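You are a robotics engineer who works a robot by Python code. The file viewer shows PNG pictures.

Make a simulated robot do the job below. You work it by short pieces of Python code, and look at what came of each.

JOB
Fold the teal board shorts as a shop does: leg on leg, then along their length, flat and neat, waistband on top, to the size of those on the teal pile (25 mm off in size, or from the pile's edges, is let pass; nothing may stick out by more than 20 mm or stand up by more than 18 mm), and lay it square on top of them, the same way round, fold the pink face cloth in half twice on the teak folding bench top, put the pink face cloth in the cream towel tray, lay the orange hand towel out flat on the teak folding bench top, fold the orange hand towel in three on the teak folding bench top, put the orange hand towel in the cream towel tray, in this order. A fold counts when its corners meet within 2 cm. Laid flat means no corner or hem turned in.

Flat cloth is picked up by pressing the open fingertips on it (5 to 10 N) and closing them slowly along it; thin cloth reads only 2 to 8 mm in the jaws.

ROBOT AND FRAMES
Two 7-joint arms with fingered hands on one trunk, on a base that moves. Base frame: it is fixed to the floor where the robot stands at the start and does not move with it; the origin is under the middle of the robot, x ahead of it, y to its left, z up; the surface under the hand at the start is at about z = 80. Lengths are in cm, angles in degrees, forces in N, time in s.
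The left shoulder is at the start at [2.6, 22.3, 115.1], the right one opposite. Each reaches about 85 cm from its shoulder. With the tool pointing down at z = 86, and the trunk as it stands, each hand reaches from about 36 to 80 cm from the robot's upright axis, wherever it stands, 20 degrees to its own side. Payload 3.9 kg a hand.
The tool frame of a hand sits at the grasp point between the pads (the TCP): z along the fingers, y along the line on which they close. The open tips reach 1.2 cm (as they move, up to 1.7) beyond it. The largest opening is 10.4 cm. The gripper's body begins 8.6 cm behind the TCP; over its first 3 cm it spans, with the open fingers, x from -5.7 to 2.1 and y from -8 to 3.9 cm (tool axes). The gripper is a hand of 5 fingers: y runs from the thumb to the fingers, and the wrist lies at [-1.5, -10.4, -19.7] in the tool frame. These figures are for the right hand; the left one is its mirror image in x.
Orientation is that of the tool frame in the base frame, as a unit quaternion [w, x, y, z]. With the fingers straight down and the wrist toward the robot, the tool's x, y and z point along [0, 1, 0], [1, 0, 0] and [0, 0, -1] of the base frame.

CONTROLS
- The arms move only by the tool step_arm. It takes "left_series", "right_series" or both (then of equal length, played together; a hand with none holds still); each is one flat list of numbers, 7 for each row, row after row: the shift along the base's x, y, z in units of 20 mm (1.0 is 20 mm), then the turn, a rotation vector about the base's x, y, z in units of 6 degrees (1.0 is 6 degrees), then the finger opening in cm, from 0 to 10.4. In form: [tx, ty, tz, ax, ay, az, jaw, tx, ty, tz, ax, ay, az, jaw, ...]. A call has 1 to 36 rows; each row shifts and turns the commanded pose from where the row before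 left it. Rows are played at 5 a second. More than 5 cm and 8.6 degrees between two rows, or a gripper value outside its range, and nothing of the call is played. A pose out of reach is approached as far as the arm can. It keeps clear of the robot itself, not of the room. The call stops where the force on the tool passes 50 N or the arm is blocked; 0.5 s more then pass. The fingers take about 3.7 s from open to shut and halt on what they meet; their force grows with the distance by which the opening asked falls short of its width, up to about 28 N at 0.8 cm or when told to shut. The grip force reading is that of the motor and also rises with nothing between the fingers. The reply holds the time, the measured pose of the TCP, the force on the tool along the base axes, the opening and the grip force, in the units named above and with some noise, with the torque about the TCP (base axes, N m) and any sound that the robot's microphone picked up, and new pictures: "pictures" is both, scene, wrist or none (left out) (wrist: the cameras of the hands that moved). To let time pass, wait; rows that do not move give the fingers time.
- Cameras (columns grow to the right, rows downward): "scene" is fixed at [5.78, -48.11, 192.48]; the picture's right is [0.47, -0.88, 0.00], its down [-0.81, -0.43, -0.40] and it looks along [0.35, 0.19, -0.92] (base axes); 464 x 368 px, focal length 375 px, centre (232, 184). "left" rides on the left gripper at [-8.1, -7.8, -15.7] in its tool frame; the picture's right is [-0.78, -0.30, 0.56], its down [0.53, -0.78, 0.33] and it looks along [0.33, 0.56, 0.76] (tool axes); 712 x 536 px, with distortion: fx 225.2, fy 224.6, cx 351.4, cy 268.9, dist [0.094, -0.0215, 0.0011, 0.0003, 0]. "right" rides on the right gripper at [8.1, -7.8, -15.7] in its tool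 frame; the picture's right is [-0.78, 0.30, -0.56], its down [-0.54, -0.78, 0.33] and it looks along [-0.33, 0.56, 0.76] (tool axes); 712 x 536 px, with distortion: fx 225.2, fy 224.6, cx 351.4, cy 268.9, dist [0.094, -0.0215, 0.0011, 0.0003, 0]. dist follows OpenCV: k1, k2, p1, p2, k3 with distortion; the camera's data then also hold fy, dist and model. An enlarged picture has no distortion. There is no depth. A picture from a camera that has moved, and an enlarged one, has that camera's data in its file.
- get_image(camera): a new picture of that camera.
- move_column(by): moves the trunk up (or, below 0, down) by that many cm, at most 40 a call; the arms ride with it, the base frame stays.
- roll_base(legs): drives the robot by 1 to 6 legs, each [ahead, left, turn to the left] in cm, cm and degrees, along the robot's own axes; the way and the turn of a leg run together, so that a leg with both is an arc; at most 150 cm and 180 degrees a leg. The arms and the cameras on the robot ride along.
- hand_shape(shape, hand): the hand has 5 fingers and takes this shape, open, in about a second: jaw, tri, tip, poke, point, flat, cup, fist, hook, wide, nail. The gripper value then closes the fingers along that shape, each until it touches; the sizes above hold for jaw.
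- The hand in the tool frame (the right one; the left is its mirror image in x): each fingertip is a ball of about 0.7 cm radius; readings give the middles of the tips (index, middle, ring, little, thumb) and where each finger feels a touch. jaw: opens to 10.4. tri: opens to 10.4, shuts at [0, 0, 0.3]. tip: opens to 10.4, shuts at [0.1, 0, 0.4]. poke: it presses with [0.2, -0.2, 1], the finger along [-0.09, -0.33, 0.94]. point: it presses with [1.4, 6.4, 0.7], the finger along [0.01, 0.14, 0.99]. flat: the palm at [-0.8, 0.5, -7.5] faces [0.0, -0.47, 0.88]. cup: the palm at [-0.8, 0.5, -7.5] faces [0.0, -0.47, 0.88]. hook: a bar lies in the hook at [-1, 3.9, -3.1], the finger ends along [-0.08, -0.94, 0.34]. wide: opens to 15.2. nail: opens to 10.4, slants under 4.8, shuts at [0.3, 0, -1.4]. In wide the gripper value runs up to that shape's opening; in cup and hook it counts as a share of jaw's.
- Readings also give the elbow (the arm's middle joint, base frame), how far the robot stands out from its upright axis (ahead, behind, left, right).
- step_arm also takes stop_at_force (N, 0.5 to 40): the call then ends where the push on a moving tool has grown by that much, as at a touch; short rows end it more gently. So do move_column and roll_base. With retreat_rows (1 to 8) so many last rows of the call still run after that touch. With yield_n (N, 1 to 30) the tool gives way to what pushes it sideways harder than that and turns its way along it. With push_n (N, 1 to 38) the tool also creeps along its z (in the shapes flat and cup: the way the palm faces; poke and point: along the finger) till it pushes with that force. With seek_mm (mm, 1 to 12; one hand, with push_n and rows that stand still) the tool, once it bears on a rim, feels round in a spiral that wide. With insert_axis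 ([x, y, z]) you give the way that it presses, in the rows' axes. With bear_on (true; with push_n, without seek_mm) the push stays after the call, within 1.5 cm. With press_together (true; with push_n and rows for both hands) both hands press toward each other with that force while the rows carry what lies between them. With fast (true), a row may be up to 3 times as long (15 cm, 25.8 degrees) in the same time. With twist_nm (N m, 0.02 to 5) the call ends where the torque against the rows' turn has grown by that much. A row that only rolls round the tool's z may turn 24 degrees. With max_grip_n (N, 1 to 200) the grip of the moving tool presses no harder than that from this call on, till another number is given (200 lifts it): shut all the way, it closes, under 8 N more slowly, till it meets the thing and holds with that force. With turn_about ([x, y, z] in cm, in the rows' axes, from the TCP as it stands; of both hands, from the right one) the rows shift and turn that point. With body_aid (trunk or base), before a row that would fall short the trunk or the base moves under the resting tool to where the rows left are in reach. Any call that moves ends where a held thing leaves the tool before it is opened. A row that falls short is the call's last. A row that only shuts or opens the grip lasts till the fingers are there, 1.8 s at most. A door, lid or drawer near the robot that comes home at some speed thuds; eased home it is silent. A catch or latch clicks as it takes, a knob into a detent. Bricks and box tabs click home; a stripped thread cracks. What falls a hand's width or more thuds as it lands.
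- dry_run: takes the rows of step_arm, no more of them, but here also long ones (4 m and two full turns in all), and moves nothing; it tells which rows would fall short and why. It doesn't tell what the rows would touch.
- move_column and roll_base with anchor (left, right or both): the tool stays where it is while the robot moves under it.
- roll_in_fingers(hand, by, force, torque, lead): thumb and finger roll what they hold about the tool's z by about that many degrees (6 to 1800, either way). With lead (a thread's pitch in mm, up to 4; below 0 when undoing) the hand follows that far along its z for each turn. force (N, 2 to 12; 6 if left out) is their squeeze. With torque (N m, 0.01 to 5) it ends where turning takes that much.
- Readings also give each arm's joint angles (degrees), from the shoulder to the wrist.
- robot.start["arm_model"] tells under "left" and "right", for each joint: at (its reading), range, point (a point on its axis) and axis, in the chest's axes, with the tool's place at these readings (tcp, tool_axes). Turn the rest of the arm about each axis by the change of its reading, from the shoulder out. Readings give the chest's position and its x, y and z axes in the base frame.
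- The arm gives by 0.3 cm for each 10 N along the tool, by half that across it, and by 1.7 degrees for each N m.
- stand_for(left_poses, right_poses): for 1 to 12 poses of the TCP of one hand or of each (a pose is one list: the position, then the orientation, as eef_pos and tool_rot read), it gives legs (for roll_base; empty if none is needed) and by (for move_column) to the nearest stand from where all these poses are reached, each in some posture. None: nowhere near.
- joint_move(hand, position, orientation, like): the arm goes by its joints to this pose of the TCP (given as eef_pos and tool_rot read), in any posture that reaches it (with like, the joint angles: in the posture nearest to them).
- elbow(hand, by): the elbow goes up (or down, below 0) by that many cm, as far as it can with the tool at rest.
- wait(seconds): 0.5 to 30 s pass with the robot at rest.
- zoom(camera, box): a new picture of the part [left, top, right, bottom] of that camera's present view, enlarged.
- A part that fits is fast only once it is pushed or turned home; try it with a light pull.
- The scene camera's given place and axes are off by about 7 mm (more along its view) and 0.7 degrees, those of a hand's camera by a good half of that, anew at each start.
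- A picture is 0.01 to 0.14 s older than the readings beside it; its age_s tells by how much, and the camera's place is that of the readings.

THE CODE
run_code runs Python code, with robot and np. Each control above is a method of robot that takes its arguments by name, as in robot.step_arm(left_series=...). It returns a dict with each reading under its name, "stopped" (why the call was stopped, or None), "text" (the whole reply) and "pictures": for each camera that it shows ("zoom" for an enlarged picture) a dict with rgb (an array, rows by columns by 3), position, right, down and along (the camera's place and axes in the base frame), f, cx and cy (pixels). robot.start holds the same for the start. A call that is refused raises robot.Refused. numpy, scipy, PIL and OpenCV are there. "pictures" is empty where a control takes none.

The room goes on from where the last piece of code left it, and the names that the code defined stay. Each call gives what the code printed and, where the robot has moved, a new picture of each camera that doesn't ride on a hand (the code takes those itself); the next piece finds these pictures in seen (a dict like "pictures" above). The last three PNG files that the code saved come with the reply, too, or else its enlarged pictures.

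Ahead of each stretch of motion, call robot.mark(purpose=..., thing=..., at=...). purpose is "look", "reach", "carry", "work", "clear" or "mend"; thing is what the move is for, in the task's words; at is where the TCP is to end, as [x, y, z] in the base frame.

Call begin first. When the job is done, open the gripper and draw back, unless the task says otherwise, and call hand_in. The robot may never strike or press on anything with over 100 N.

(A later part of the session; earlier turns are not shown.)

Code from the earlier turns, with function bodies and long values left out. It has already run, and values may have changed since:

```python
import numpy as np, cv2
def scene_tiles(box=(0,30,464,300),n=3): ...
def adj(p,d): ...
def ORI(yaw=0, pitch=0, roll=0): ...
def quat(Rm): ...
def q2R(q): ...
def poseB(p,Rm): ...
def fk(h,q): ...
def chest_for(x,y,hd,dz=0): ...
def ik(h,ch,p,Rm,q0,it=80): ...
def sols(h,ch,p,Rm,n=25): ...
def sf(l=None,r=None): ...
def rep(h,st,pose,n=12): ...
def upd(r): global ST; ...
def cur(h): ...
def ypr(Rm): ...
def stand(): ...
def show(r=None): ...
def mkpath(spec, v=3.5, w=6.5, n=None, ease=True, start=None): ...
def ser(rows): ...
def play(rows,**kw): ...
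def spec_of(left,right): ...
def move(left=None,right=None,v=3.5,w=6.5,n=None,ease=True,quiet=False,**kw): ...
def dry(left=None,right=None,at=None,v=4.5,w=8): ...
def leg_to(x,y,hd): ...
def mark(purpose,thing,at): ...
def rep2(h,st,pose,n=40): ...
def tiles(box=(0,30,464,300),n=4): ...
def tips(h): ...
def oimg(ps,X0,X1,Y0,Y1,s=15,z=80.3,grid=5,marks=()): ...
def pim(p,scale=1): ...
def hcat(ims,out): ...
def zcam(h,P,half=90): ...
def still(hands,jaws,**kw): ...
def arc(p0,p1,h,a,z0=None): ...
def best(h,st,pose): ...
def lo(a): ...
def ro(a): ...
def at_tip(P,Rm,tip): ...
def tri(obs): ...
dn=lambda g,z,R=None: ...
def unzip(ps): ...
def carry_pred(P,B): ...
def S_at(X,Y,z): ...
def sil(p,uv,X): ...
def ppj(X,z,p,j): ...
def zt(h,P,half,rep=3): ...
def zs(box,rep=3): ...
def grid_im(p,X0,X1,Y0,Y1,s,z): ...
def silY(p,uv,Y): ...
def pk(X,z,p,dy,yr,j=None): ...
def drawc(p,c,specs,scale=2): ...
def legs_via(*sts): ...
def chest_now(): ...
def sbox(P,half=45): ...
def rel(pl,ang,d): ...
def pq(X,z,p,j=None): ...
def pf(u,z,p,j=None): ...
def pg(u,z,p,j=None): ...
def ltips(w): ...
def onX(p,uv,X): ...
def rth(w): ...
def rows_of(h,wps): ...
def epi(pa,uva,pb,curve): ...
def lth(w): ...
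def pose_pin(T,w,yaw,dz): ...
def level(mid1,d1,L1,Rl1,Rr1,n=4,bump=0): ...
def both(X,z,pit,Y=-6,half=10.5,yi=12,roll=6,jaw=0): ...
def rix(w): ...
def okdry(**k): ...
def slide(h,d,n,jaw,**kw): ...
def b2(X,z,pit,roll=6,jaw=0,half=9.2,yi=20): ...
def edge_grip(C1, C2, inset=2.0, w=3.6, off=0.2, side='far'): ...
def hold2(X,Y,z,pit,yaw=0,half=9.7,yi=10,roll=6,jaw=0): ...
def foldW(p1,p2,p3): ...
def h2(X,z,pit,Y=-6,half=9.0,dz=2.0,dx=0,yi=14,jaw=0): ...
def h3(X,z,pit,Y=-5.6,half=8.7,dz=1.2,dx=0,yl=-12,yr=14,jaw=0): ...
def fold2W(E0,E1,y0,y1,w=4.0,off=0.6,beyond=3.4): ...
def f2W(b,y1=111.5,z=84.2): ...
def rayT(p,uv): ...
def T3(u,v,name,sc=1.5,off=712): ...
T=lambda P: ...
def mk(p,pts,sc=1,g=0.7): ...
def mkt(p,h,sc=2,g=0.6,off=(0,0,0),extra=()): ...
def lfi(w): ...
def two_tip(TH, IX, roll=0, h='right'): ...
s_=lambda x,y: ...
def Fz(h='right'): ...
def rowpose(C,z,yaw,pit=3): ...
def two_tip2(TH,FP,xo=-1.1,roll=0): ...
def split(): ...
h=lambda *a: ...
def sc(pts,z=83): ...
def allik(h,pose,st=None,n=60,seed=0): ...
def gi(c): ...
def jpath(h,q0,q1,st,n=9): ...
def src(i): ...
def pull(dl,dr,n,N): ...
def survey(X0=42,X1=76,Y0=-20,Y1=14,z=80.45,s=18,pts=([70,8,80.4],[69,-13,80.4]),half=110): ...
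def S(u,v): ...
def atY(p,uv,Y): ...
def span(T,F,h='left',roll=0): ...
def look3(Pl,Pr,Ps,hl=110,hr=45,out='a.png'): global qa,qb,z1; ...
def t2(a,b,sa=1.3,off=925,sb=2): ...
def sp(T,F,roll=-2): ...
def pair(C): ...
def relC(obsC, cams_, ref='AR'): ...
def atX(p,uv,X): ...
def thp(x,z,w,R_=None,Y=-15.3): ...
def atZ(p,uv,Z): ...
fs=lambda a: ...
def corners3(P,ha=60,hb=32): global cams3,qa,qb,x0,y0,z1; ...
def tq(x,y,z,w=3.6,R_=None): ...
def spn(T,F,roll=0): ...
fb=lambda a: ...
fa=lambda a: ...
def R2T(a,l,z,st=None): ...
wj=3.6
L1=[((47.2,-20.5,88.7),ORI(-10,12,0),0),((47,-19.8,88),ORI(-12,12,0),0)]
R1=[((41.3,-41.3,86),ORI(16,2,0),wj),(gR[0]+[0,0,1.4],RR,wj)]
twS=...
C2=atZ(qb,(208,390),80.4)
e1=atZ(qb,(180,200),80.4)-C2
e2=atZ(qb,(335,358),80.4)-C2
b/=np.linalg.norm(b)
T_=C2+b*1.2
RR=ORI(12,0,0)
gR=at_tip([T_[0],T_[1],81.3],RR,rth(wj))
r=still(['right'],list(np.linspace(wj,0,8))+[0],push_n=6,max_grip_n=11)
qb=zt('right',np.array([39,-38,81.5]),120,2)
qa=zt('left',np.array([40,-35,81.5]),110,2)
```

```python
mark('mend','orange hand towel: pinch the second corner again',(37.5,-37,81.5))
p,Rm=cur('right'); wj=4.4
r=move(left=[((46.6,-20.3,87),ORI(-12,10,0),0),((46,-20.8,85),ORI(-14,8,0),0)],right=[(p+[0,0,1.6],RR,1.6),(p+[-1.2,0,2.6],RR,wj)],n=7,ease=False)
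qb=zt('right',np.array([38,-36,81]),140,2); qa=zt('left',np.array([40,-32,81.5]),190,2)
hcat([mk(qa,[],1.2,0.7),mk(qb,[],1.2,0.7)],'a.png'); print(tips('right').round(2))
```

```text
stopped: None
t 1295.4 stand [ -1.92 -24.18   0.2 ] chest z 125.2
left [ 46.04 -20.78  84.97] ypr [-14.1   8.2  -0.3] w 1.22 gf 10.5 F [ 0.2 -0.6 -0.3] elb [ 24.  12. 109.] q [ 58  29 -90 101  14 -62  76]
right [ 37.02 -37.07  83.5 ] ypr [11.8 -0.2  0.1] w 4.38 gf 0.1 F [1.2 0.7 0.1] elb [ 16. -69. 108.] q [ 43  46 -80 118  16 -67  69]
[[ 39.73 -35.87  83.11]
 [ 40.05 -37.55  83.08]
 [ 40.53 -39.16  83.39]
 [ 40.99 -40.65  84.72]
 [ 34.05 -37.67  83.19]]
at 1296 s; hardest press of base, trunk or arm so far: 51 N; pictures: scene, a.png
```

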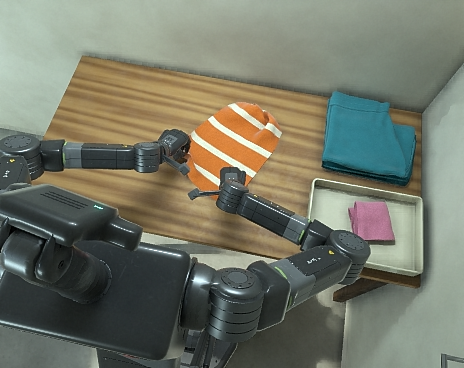

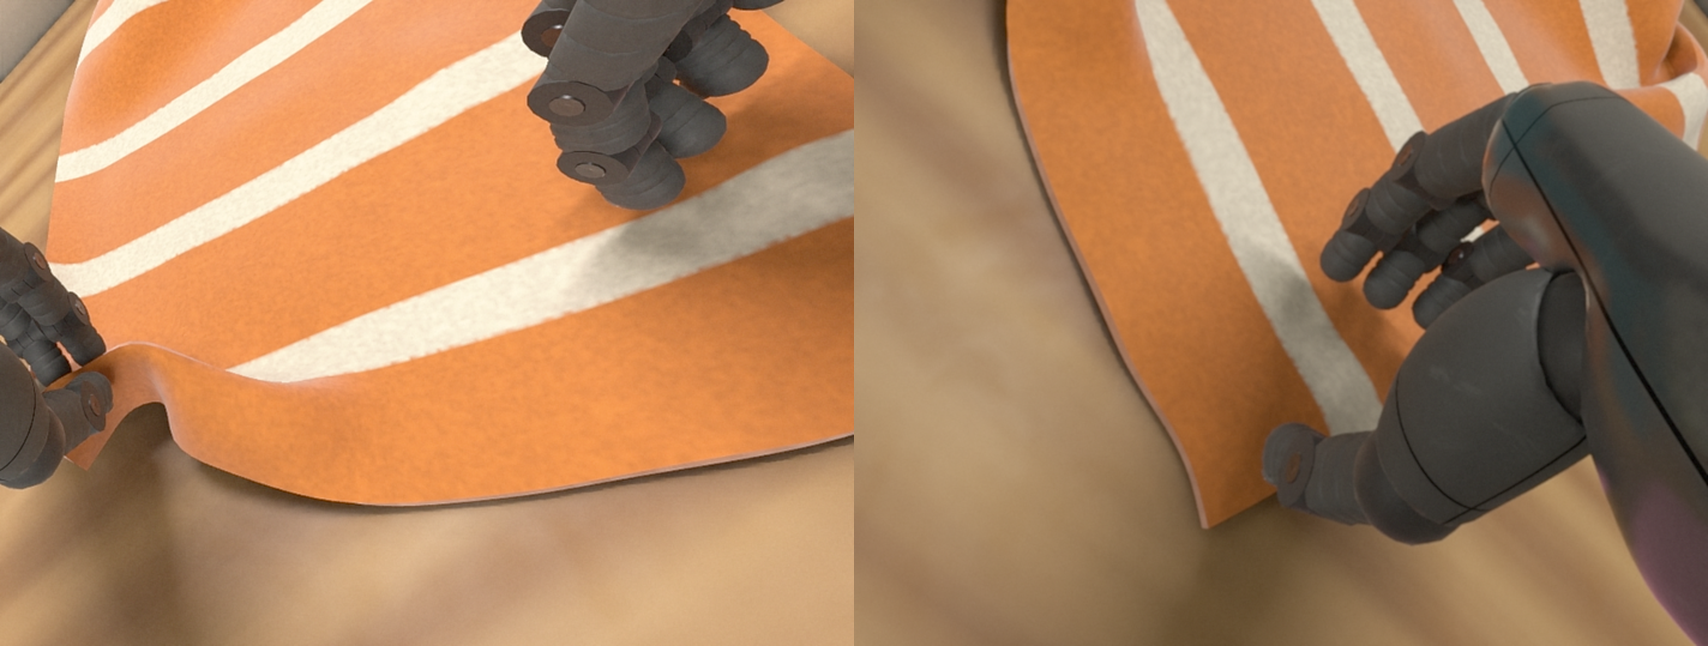

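```python
fb=lambda a:((a[0]-854)/1.2,a[1]/1.2)
C2=atZ(qb,fb((1208,526)),80.7); e1=atZ(qb,fb((1100,300)),80.5)-C2; e2=atZ(qb,fb((1272,494)),80.6)-C2
b=(e1/np.linalg.norm(e1)+e2/np.linalg.norm(e2)); b[2]=0; b/=np.linalg.norm(b); print(C2,np.degrees(np.arctan2(b[1],b[0])))
T_=C2+b*1.0; RR=ORI(12,1.5,0); wj=4.2
gR=at_tip([T_[0],T_[1],81.3],RR,rth(wj)); print(gR[0])
r=move(right=[(gR[0]+[0,0,0.9],RR,wj),(gR[0],RR,wj)],n=4,quiet=True)
r=still(['right'],[wj]*3,push_n=6); print(tips('right').round(2))
p,Rm=cur('right')
r=move(right=[(p,ORI(12,3,0),2.8),(p,ORI(12,5.5,0),1.4),(p,ORI(12,8,0),0),(p,ORI(12,8,0),0)],n=11,ease=False,push_n=6,max_grip_n=11); print(tips('right').round(2))
qb=zt('right',np.array([37,-37,81.5]),120,2); qa=zt('left',np.array([37,-35,81.5]),110,2)
hcat([mk(qa,[],1.2,0.7),mk(qb,[],1.2,0.7)],'a.png')
```

```text
[ 32.49 -37.65  80.7 ] 15.87340857418868
[ 36.27 -36.78  81.66]
[[ 38.87 -35.63  81.1 ]
 [ 39.28 -37.23  81.16]
 [ 39.67 -38.89  81.58]
 [ 40.23 -40.33  82.81]
 [ 33.4  -37.41  81.09]]
stopped: None
t 1300.4 stand [ -1.92 -24.19   0.2 ] chest z 125.2
left [ 45.98 -20.77  85.02] ypr [-14.1   8.3  -0.4] w 1.22 gf 11.3 F [ 0.2 -0.7 -0.5] elb [ 24.  12. 109.] q [ 58  29 -90 101  14 -62  76]
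right [ 36.3  -36.7   81.25] ypr [11.8  8.4  0.4] w 1.09 gf 11.1 F [0.9 1.3 6.7] elb [ 13. -69. 106.] q [ 35  46 -80 118  -2 -62  76]
[[ 37.33 -36.01  81.09]
 [ 37.49 -37.55  81.11]
 [ 37.62 -39.27  81.23]
 [ 37.87 -40.82  82.53]
 [ 35.86 -36.7   81.22]]
at 1301 s; hardest press of base, trunk or arm so far: 51 N; pictures: scene, a.png
```

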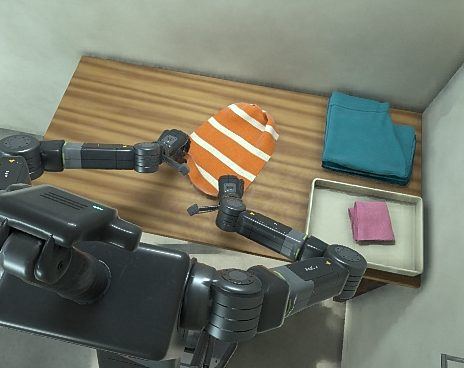

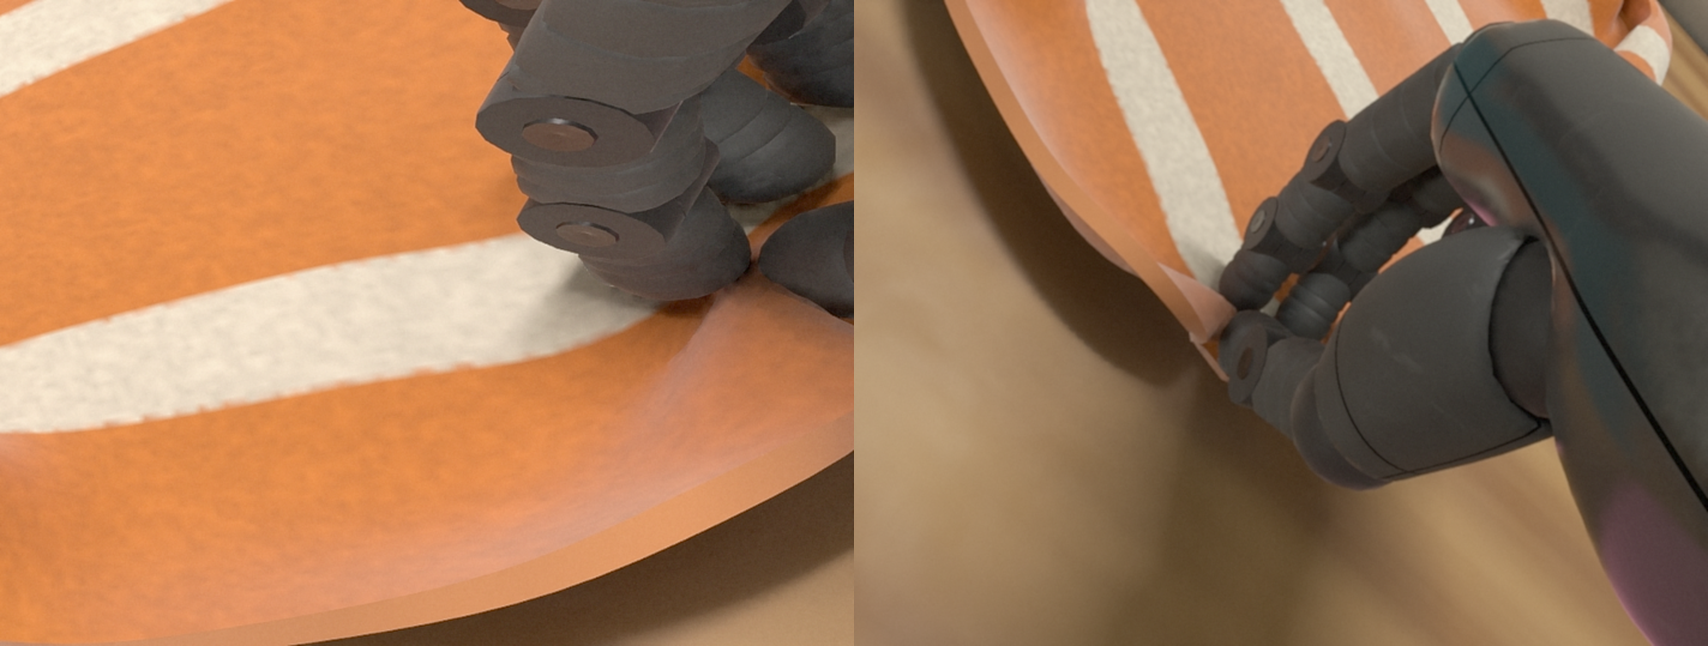

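```python
p,Rm=cur('right')
r=move(right=[(p+[0,0,3.2],Rm,0)],n=4); print(tips('right').round(2))
qb=zt('right',np.array([37,-36,82.5]),130,2); qa=zt('left',np.array([37,-35,82.5]),130,2)
hcat([mk(qa,[],1.2,0.7),mk(qb,[],1.2,0.7)],'a.png')
```

```text
stopped: stopped in row 4 (right hand): the held thing left the tool; the commanded pose is now the measured one
t 1301.6 stand [ -1.92 -24.18   0.2 ] chest z 125.2
left [ 46.03 -20.8   85.01] ypr [-14.1   8.3  -0.4] w 1.22 gf 11.3 F [ 0.3 -0.6 -0.3] elb [ 24.  12. 109.] q [ 58  29 -90 101  14 -62  76]
right [ 36.21 -36.76  83.69] ypr [11.8  7.8  0.4] w 0.0 gf 3.7 F [ 1.7  0.4 -0.4] elb [ 14. -69. 107.] q [ 37  48 -79 122   2 -65  74]
[[ 36.73 -36.06  83.42]
 [ 37.07 -37.78  83.38]
 [ 36.9  -39.33  83.6 ]
 [ 37.31 -40.86  84.97]
 [ 35.63 -36.93  83.36]]
at 1302 s; hardest press of base, trunk or arm so far: 51 N; pictures: scene, a.png
```

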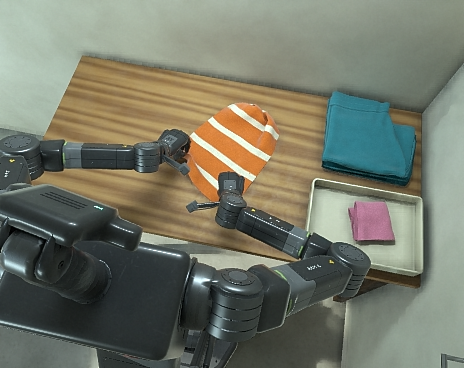

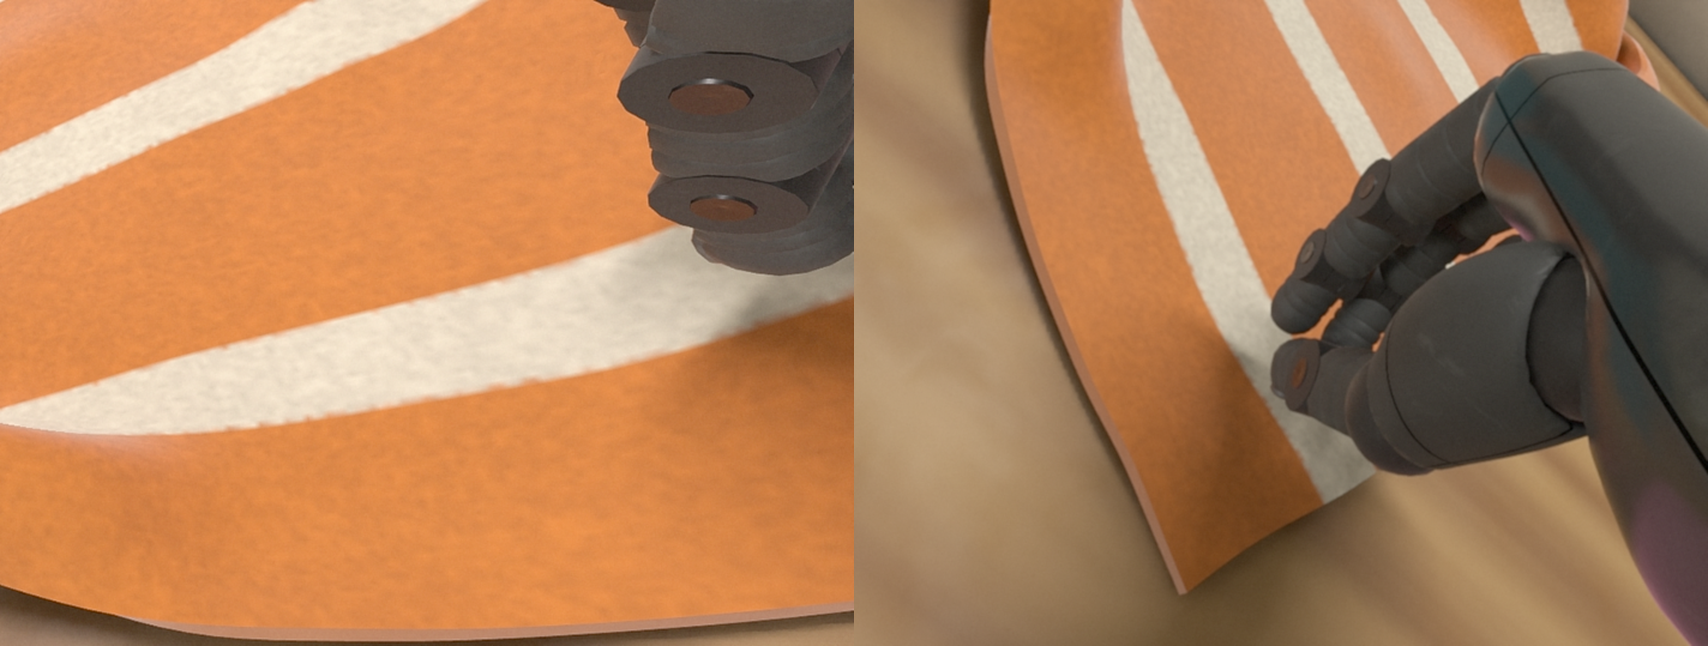

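```python
L1=[((42,-17.5,86.5),ORI(-18,14,0),0),((37.5,-15,86),ORI(-22,20,0),0)]
R1=[((35.5,-36.5,84.5),ORI(4,4,0),2.2),((35,-36,84.3),ORI(-6,1.5,0),3.8)]
if okdry(left=L1,right=R1):
    r=move(left=L1,right=R1,v=1.6,w=5); print(tips('right').round(2))
    qb=zt('right',np.array([33,-34,81]),160,2); qa=zt('left',np.array([36,-27,81.5]),200,2)
    hcat([mk(qa,[],1.2,0.7),mk(qb,[],1.2,0.7)],'a.png')
```

```text
stopped: None
t 1304.6 stand [ -1.92 -24.18   0.2 ] chest z 125.2
left [ 37.55 -15.04  85.98] ypr [-22.   20.1  -0. ] w 1.22 gf 11.1 F [ 0.3 -0.4 -0.8] elb [ 16.  21. 109.] q [ 47  48 -93 122 -13 -57  83]
right [ 35.02 -35.96  84.36] ypr [-6.   1.4 -0.2] w 3.87 gf 0.0 F [ 1.1  0.6 -0.3] elb [ 15. -65. 104.] q [ 36  39 -74 122   6 -88  82]
[[ 37.73 -35.65  83.96]
 [ 37.4  -37.35  84.08]
 [ 37.42 -38.9   84.38]
 [ 37.44 -40.62  85.7 ]
 [ 32.36 -35.68  84.01]]
at 1305 s; hardest press of base, trunk or arm so far: 51 N; pictures: scene, a.png
```

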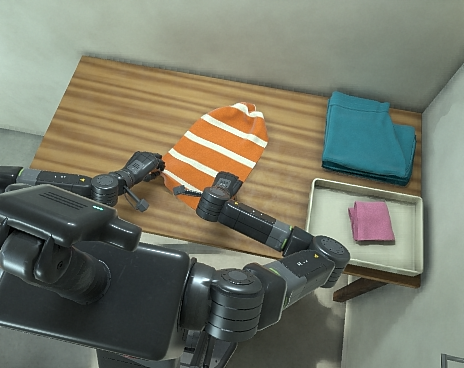

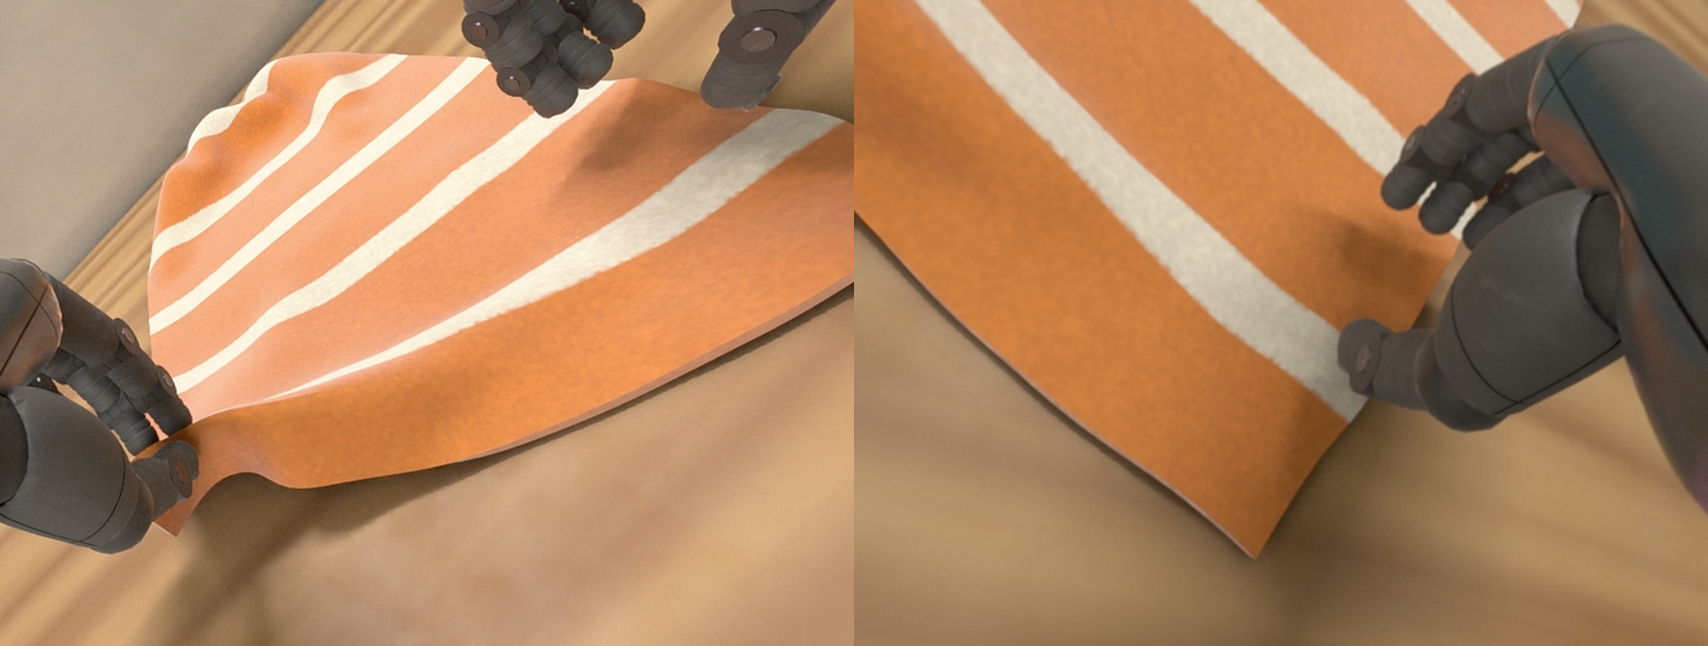

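```python
C2=atZ(qb,fb((1258,555)),80.6); e1=atZ(qb,fb((1050,400)),80.5)-C2; e2=atZ(qb,fb((1365,400)),80.5)-C2
a1=np.degrees(np.arctan2(e1[1],e1[0])); a2=np.degrees(np.arctan2(e2[1],e2[0])); print(C2,a1,a2,atZ(qb,fb((1350,420)),80.5),atZ(qb,fb((860,215)),80.5))
u1=e1/np.linalg.norm(e1); u2=e2/np.linalg.norm(e2)
T_=C2+u1*2.7+u2*0.5; yw=(a1-90+a2)/2; RR=ORI(yw,1.5,0); wj=3.9
gR=at_tip([T_[0],T_[1],81.3],RR,rth(wj)); print(gR[0],yw)
def campos(h,p,Rm): return np.array(p)+Rm@np.array([-8.1 if h=='left' else 8.1,-7.8,-15.7])
print(campos('right',gR[0],RR),campos('left',*cur('left')))
print(okdry(right=[(gR[0]+[0,0,1.2],RR,wj),(gR[0],RR,wj)]))
```

```text
[ 27.32 -35.89  80.6 ] 71.94448787849699 -25.156422441739537 [ 31.51 -37.82  80.5 ] [ 32.2  -23.21  80.5 ]
[ 31.15 -34.54  81.65] -21.605967281621275
[ 26.5  -23.99  97.14] [ 22.73 -17.79  98.05]
True
at 1305 s; hardest press of base, trunk or arm so far: 51 N; pictures: scene
```

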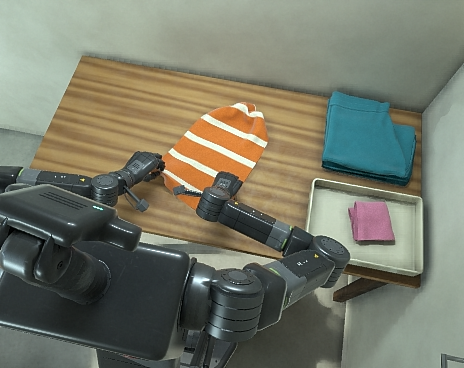

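```python
yw=-19; RR=ORI(yw,1.5,0); gR=at_tip([T_[0],T_[1],81.3],RR,rth(wj))
r=move(right=[(gR[0]+[0.3,-0.1,1.2],RR,wj),(gR[0],RR,wj)],v=1.5,w=5,quiet=True)
r=still(['right'],[wj]*3,push_n=6); print(tips('right').round(2))
p,Rm=cur('right')
r=move(right=[(p,ORI(yw,2.5,0),2.6),(p,ORI(yw,4,0),1.3),(p,ORI(yw,5,0),0),(p,ORI(yw,5,0),0)],n=11,ease=False,push_n=6,max_grip_n=11); print(tips('right').round(2))
qb=zt('right',np.array([31,-34,81.5]),120,2); qa=zt('left',np.array([31,-33,81.5]),90,2)
hcat([mk(qa,[],1.2,0.7),mk(qb,[],1.2,0.7)],'a.png')
```

```text
[[ 33.92 -34.66  81.12]
 [ 33.22 -36.25  81.23]
 [ 32.89 -37.77  81.52]
 [ 32.52 -39.45  82.83]
 [ 28.6  -33.59  81.11]]
stopped: None
t 1309.6 stand [ -1.92 -24.19   0.2 ] chest z 125.24
left [ 37.48 -15.02  85.99] ypr [-22.   20.1  -0. ] w 1.22 gf 10.6 F [ 0.2 -0.3 -0.8] elb [ 16.  21. 109.] q [ 47  48 -93 122 -13 -57  83]
right [ 31.23 -34.46  81.22] ypr [-19.2   5.3  -0.1] w 1.54 gf 11.0 F [ 1.1 -0.3  6.7] elb [ 13. -62. 100.] q [  28   31  -79  119   -9 -100   95]
[[ 32.69 -34.35  81.02]
 [ 32.24 -35.95  81.01]
 [ 31.33 -37.36  81.32]
 [ 30.98 -38.95  82.55]
 [ 30.84 -34.22  81.23]]
at 1310 s; hardest press of base, trunk or arm so far: 51 N; pictures: scene, a.png
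```

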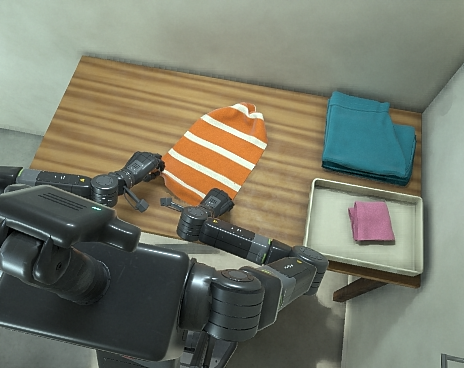

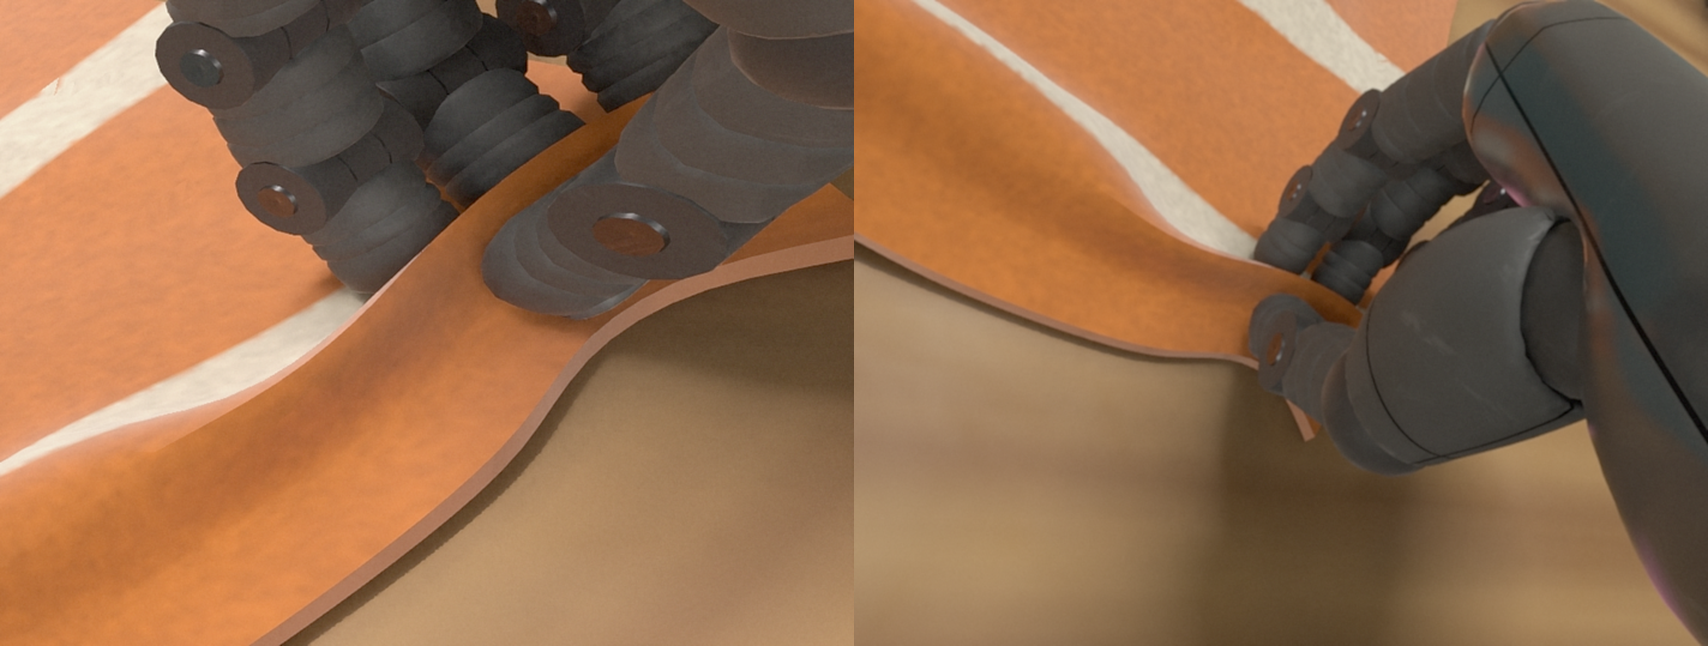

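```python
mark('work','orange hand towel: lift it so that it hangs open',(66,-24,129))
def two(x,z,p,d=21.4,yc=-24.2,yi=7,ro=0,dx=0):
    return ((x+dx,yc+d/2,z),ORI(-yi,p,-ro),0),((x-dx,yc-d/2,z),ORI(yi,p,ro),0)
P=[two(40,96,22,21.0,yi=9,dx=1),two(52,112,35),two(62,124,45),two(67,129,48)]
L1=[((38,-14.7,88.5),ORI(-20,20,0),0)]+[a for a,b in P]; R1=[((33,-34.6,86.5),ORI(-10,10,0),0)]+[b for a,b in P]
if okdry(left=L1,right=R1):
    r=move(left=L1,right=R1,v=2.6,w=6)
    qa=zt('left',np.array([67,-24,105]),220,2); qb=zt('right',np.array([67,-24,105]),220,2); twS=sbox(np.array([67,-24,103]),100)
    hcat([mk(qa,[],1,0.7),mk(qb,[],1,0.7),mk(twS,[],1)],'a.png')
```

```text
stopped: None
t 1316.0 stand [ -1.92 -24.18   0.2 ] chest z 125.22
left [ 67.02 -13.55 128.9 ] ypr [-7.2 48.   0.2] w 0.67 gf 11.3 F [-0.3 -0.2 -0.7] elb [ 28.  14. 125.] q [ 88  31 -70  90  18 -55  62]
right [ 66.95 -34.95 128.68] ypr [ 6.9 47.8  0.2] w 1.28 gf 10.6 F [ 1.2  0.4 -0.6] elb [ 29. -61. 122.] q [ 82  30 -60  90  17 -57  56]
at 1317 s; hardest press of base, trunk or arm so far: 51 N; pictures: scene, a.png
```

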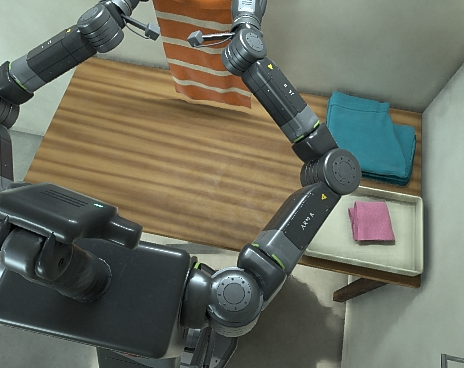

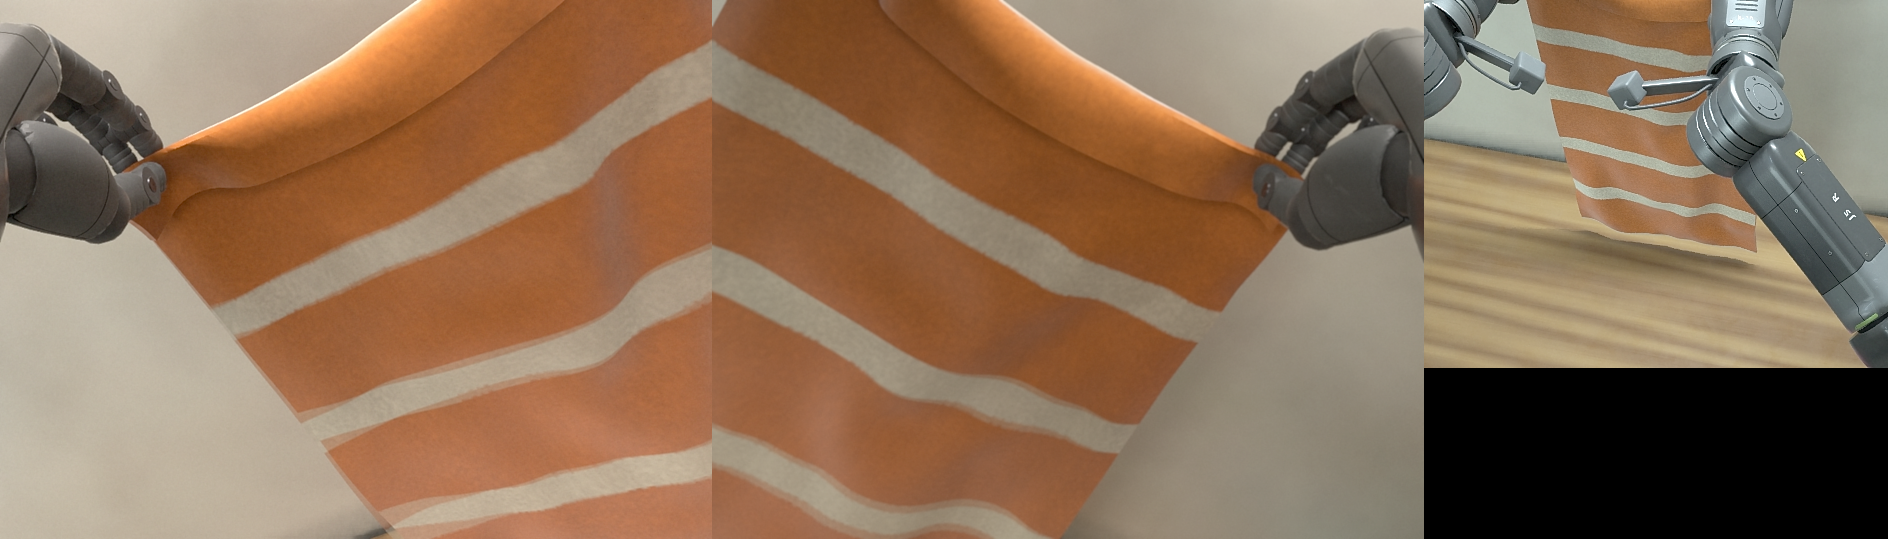

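```python
qa=zt('left',np.array([68,-24,85]),110,1); qb=zt('right',np.array([68,-24,85]),110,1); twS=sbox(np.array([68,-24,86]),60)
hcat([mk(qa,[],0.9,0.7),mk(qb,[],0.9,0.7),mk(twS,[],1.35)],'a.png')
```

```text
at 1320 s; hardest press of base, trunk or arm so far: 51 N; pictures: a.png
```

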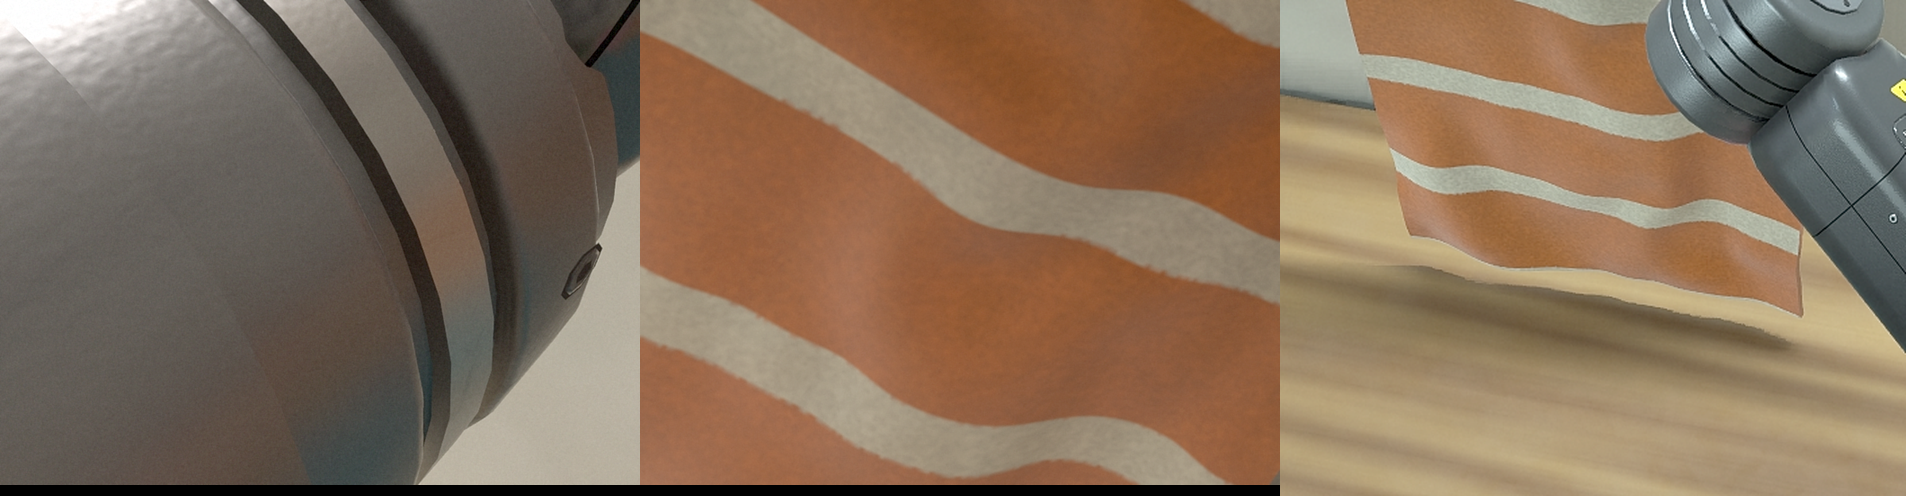

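```python
fs=lambda a:((a[0]-1280)/1.35,a[1]/1.35)
for X_ in (66.5,67.5,68.5):
    print(X_,[atX(twS,fs(uv),X_).tolist() for uv in [(1411,234),(1802,316),(1600,272),(1392,157),(1800,242),(1362,66)]])
print([atZ(twS,fs(uv),80).tolist() for uv in [(1420,266),(1790,344)]])
```

```text
66.5 [[66.5, -13.63, 87.62], [66.5, -39.58, 86.13], [66.5, -26.22, 87.07], [66.5, -13.47, 95.21], [66.5, -39.07, 93.76], [66.5, -12.83, 103.07]]
67.5 [[67.5, -13.17, 86.19], [67.5, -39.47, 84.69], [67.5, -25.92, 85.64], [67.5, -13.0, 93.89], [67.5, -38.95, 92.42], [67.5, -12.35, 101.86]]
68.5 [[68.5, -12.7, 84.77], [68.5, -39.35, 83.24], [68.5, -25.63, 84.21], [68.5, -12.53, 92.57], [68.5, -38.83, 91.08], [68.5, -11.88, 100.65]]
[[69.37, -12.45, 80.0], [68.35, -38.72, 80.0]]
at 1320 s; hardest press of base, trunk or arm so far: 51 N; pictures: none, as the robot has not moved
```

```python
mark('carry','orange hand towel: lay it out flat',(30.5,-24.2,84))
a,b=two(75.5,126.6,48)
P=[two(72,123.9,47),two(66,119.6,44),two(56,109.6,34),two(46,99.6,22),two(38,91.6,10),two(33.6,87.0,3)]
if okdry(left=[a]+[q[0] for q in P],right=[b]+[q[1] for q in P]):
    r=move(left=[a],right=[b],v=1.1,quiet=True)
    r=move(left=[q[0] for q in P],right=[q[1] for q in P],v=2.0,w=5)
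    qa=zt('left',np.array([36,-20,83]),200,2); qb=zt('right',np.array([36,-28,83]),200,2); twS=sbox(np.array([52,-24,81]),85)
    hcat([mk(qa,[],0.9,0.7),mk(qb,[],0.9,0.7),mk(twS,[],1.35)],'a.png')
```

```text
stopped: None
t 1330.1 stand [ -1.92 -24.18   0.2 ] chest z 125.17
left [ 33.6  -13.48  87.07] ypr [-6.7  2.9  0.2] w 0.54 gf 11.2 F [ 0.2 -0.6 -0.2] elb [ 18.  19. 109.] q [ 49  43 -88 128  11 -81  82]
right [ 33.64 -34.83  87.08] ypr [ 6.6  2.9 -0.2] w 0.9 gf 10.9 F [ 1.4  1.  -0.2] elb [ 16. -67. 106.] q [ 39  43 -77 128   9 -82  75]
at 1330 s; hardest press of base, trunk or arm so far: 51 N; pictures: scene, a.png
```

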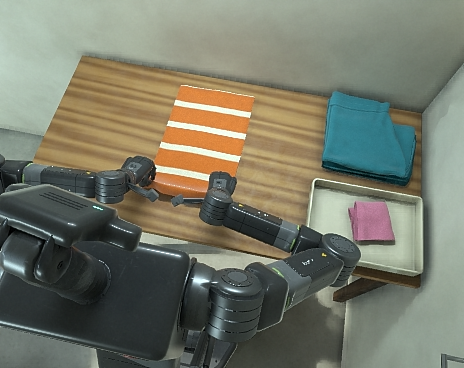

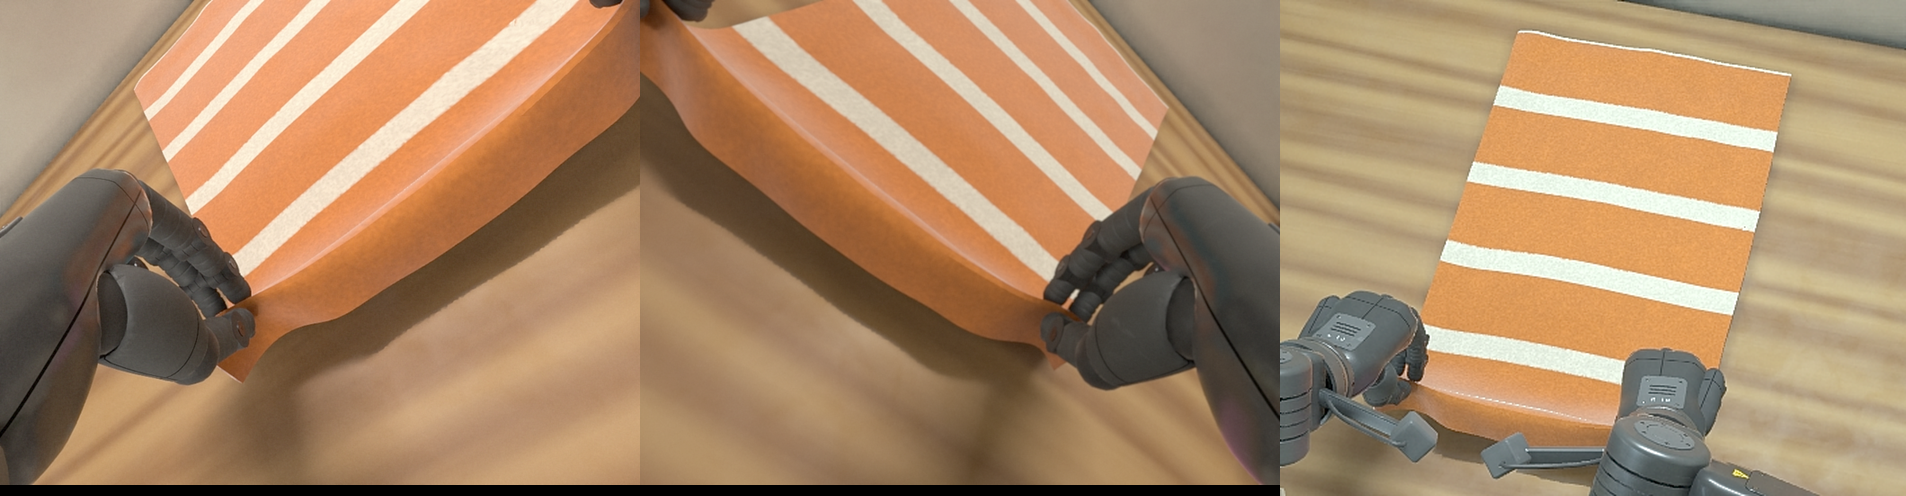

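```python
oimg([twS],24,80,-44,-4,s=16,z=80.4).save('b.png')
fa=lambda a:(a[0]/.9,a[1]/.9); fb=lambda a:((a[0]-640)/.9,a[1]/.9)
E=np.array([fb((x,y)) for x,y in [(690,135),(740,165),(800,215),(880,272),(950,320),(1030,345)]])
for uv in [(300,326),(380,292),(460,238),(540,183),(600,140)]: print(epi(qa,fa(uv),qb,E))
print([atZ(twS,fs(uv),80.4).tolist() for uv in [(1519,31),(1791,73)]])
```

```text
(array([ 39.59, -11.75,  67.85]), [4.9, 6.0], array([111., 183.]))
(array([ 48.75, -19.16,  42.75]), [2.4, 2.6], array([239., 282.]))
(array([ 33.33, -25.15,  79.97]), [3.7, 3.6], array([248., 289.]))
(array([ 29.93, -26.33,  88.21]), [4.6, 4.2], array([253., 292.]))
(array([ 28.71, -26.65,  91.22]), [4.5, 3.8], array([253., 292.]))
[[75.72, -11.96, 80.4], [76.3, -39.4, 80.4]]
at 1330 s; hardest press of base, trunk or arm so far: 51 N; pictures: b.png
```

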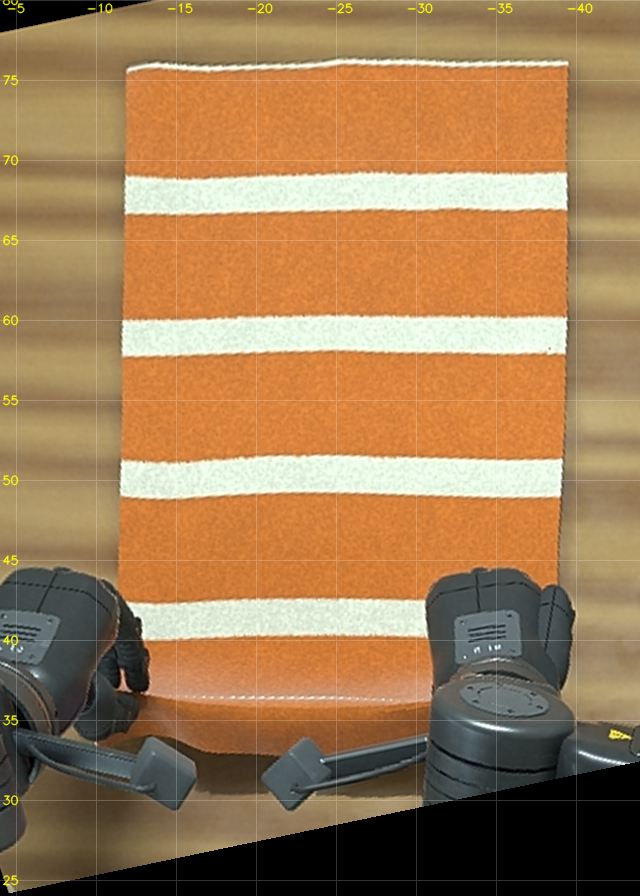

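```python
P=[two(30.4,85.4,0,21.7,yi=5),two(30.7,84.0,0,21.7,yi=5),two(31.7,82.6,0,21.7,yi=5),two(32.4,81.9,0,21.7,yi=5)]
if okdry(left=[q[0] for q in P],right=[q[1] for q in P]):
    r=move(left=[q[0] for q in P],right=[q[1] for q in P],v=0.9,w=4)
    qa=zt('left',np.array([32,-20,81]),200,2); qb=zt('right',np.array([32,-28,81]),200,2); twS=sbox(np.array([34,-24,81]),55)
    hcat([mk(qa,[],0.9,0.7),mk(qb,[],0.9,0.7),mk(twS,[],1.35)],'a.png')
```

```text
stopped: None
t 1332.7 stand [ -1.92 -24.18   0.2 ] chest z 125.12
left [ 32.39 -13.35  81.92] ypr [-5.3  0.3 -0.4] w 0.45 gf 11.0 F [-0.8 -1.  -0.1] elb [ 17.  19. 107.] q [ 44  42 -90 122   7 -77  85]
right [ 32.36 -35.02  81.9 ] ypr [5.3 0.  0.2] w 0.86 gf 11.4 F [0.7 1.5 1.3] elb [ 14. -67. 104.] q [ 35  42 -80 123   6 -78  77]
at 1333 s; hardest press of base, trunk or arm so far: 51 N; pictures: scene, a.png
```

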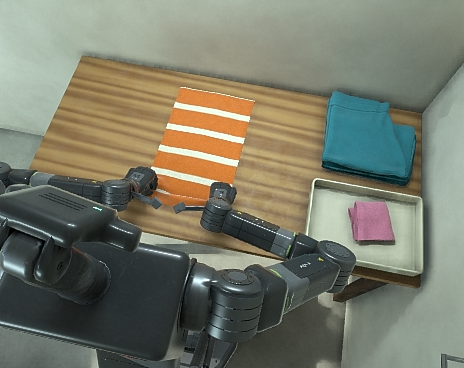

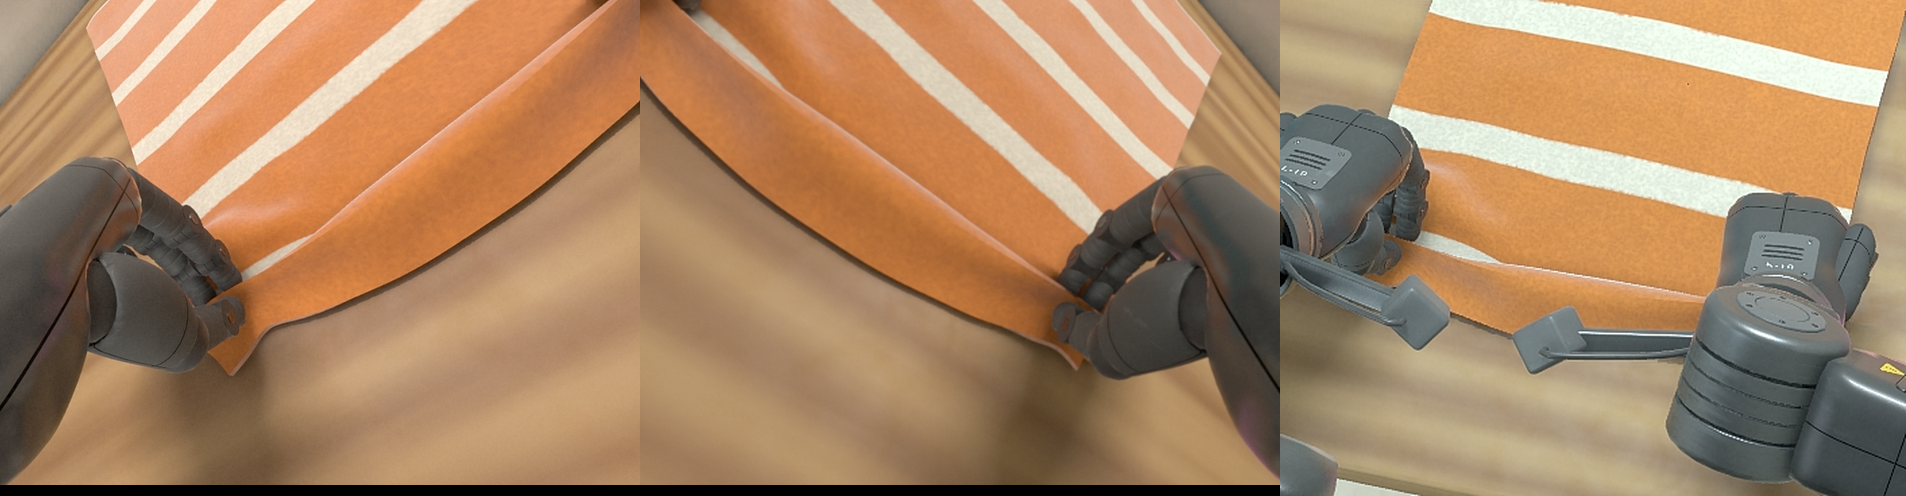

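```python
mark('clear','orange hand towel: smooth the hem and let go',(29,-24.2,88))
tl=tips('left')[4]; tr=tips('right')[4]; print(tl,tr)
def th2(x,z,p,w,dy=0):
    return (*at_tip([x,tl[1]+dy,z],ORI(-5,p,0),lth(w)),w),(*at_tip([x,tr[1]-dy,z],ORI(5,p,0),rth(w)),w)
P=[th2(31.0,81.2,6,1.6),th2(29.8,81.1,10,2.8)]
r=move(left=[q[0] for q in P],right=[q[1] for q in P],n=6,ease=False,max_grip_n=1,quiet=True); print(tips('left')[4],tips('right')[4])
P=[th2(28,81.1,12,3.4,0.1),th2(26.4,81.1,12,3.6,0.2)]
r=move(left=[q[0] for q in P],right=[q[1] for q in P],n=7,ease=False,push_n=2.5); print(tips('left')[4],tips('right')[4])
qa=zt('left',np.array([30,-20,81]),200,2); qb=zt('right',np.array([30,-28,81]),200,2); twS=sbox(np.array([34,-24,81]),55)
hcat([mk(qa,[],0.9,0.7),mk(qb,[],0.9,0.7),mk(twS,[],1.35)],'a.png')
```

```text
[ 31.63 -13.46  81.75] [ 31.79 -34.98  81.79]
[ 29.6  -13.45  81.09] [ 29.69 -34.9   81.27]
stopped: None
t 1336.3 stand [ -1.91 -24.18   0.2 ] chest z 125.14
left [ 28.98 -13.56  81.89] ypr [-4.9 12.2 -0.2] w 3.62 gf 0.0 F [ 1.6 -0.6  5.7] elb [ 14.  19. 104.] q [ 35  43 -95 127 -18 -82  92]
right [ 28.87 -34.96  82.06] ypr [ 4.9 12.  -0.2] w 3.55 gf 0.0 F [4.1 0.7 6.9] elb [ 11. -67. 103.] q [ 26  44 -85 128 -19 -80  85]
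[ 26.65 -13.38  81.06] [ 26.49 -35.09  81.23]
at 1336 s; hardest press of base, trunk or arm so far: 51 N; pictures: scene, a.png
```

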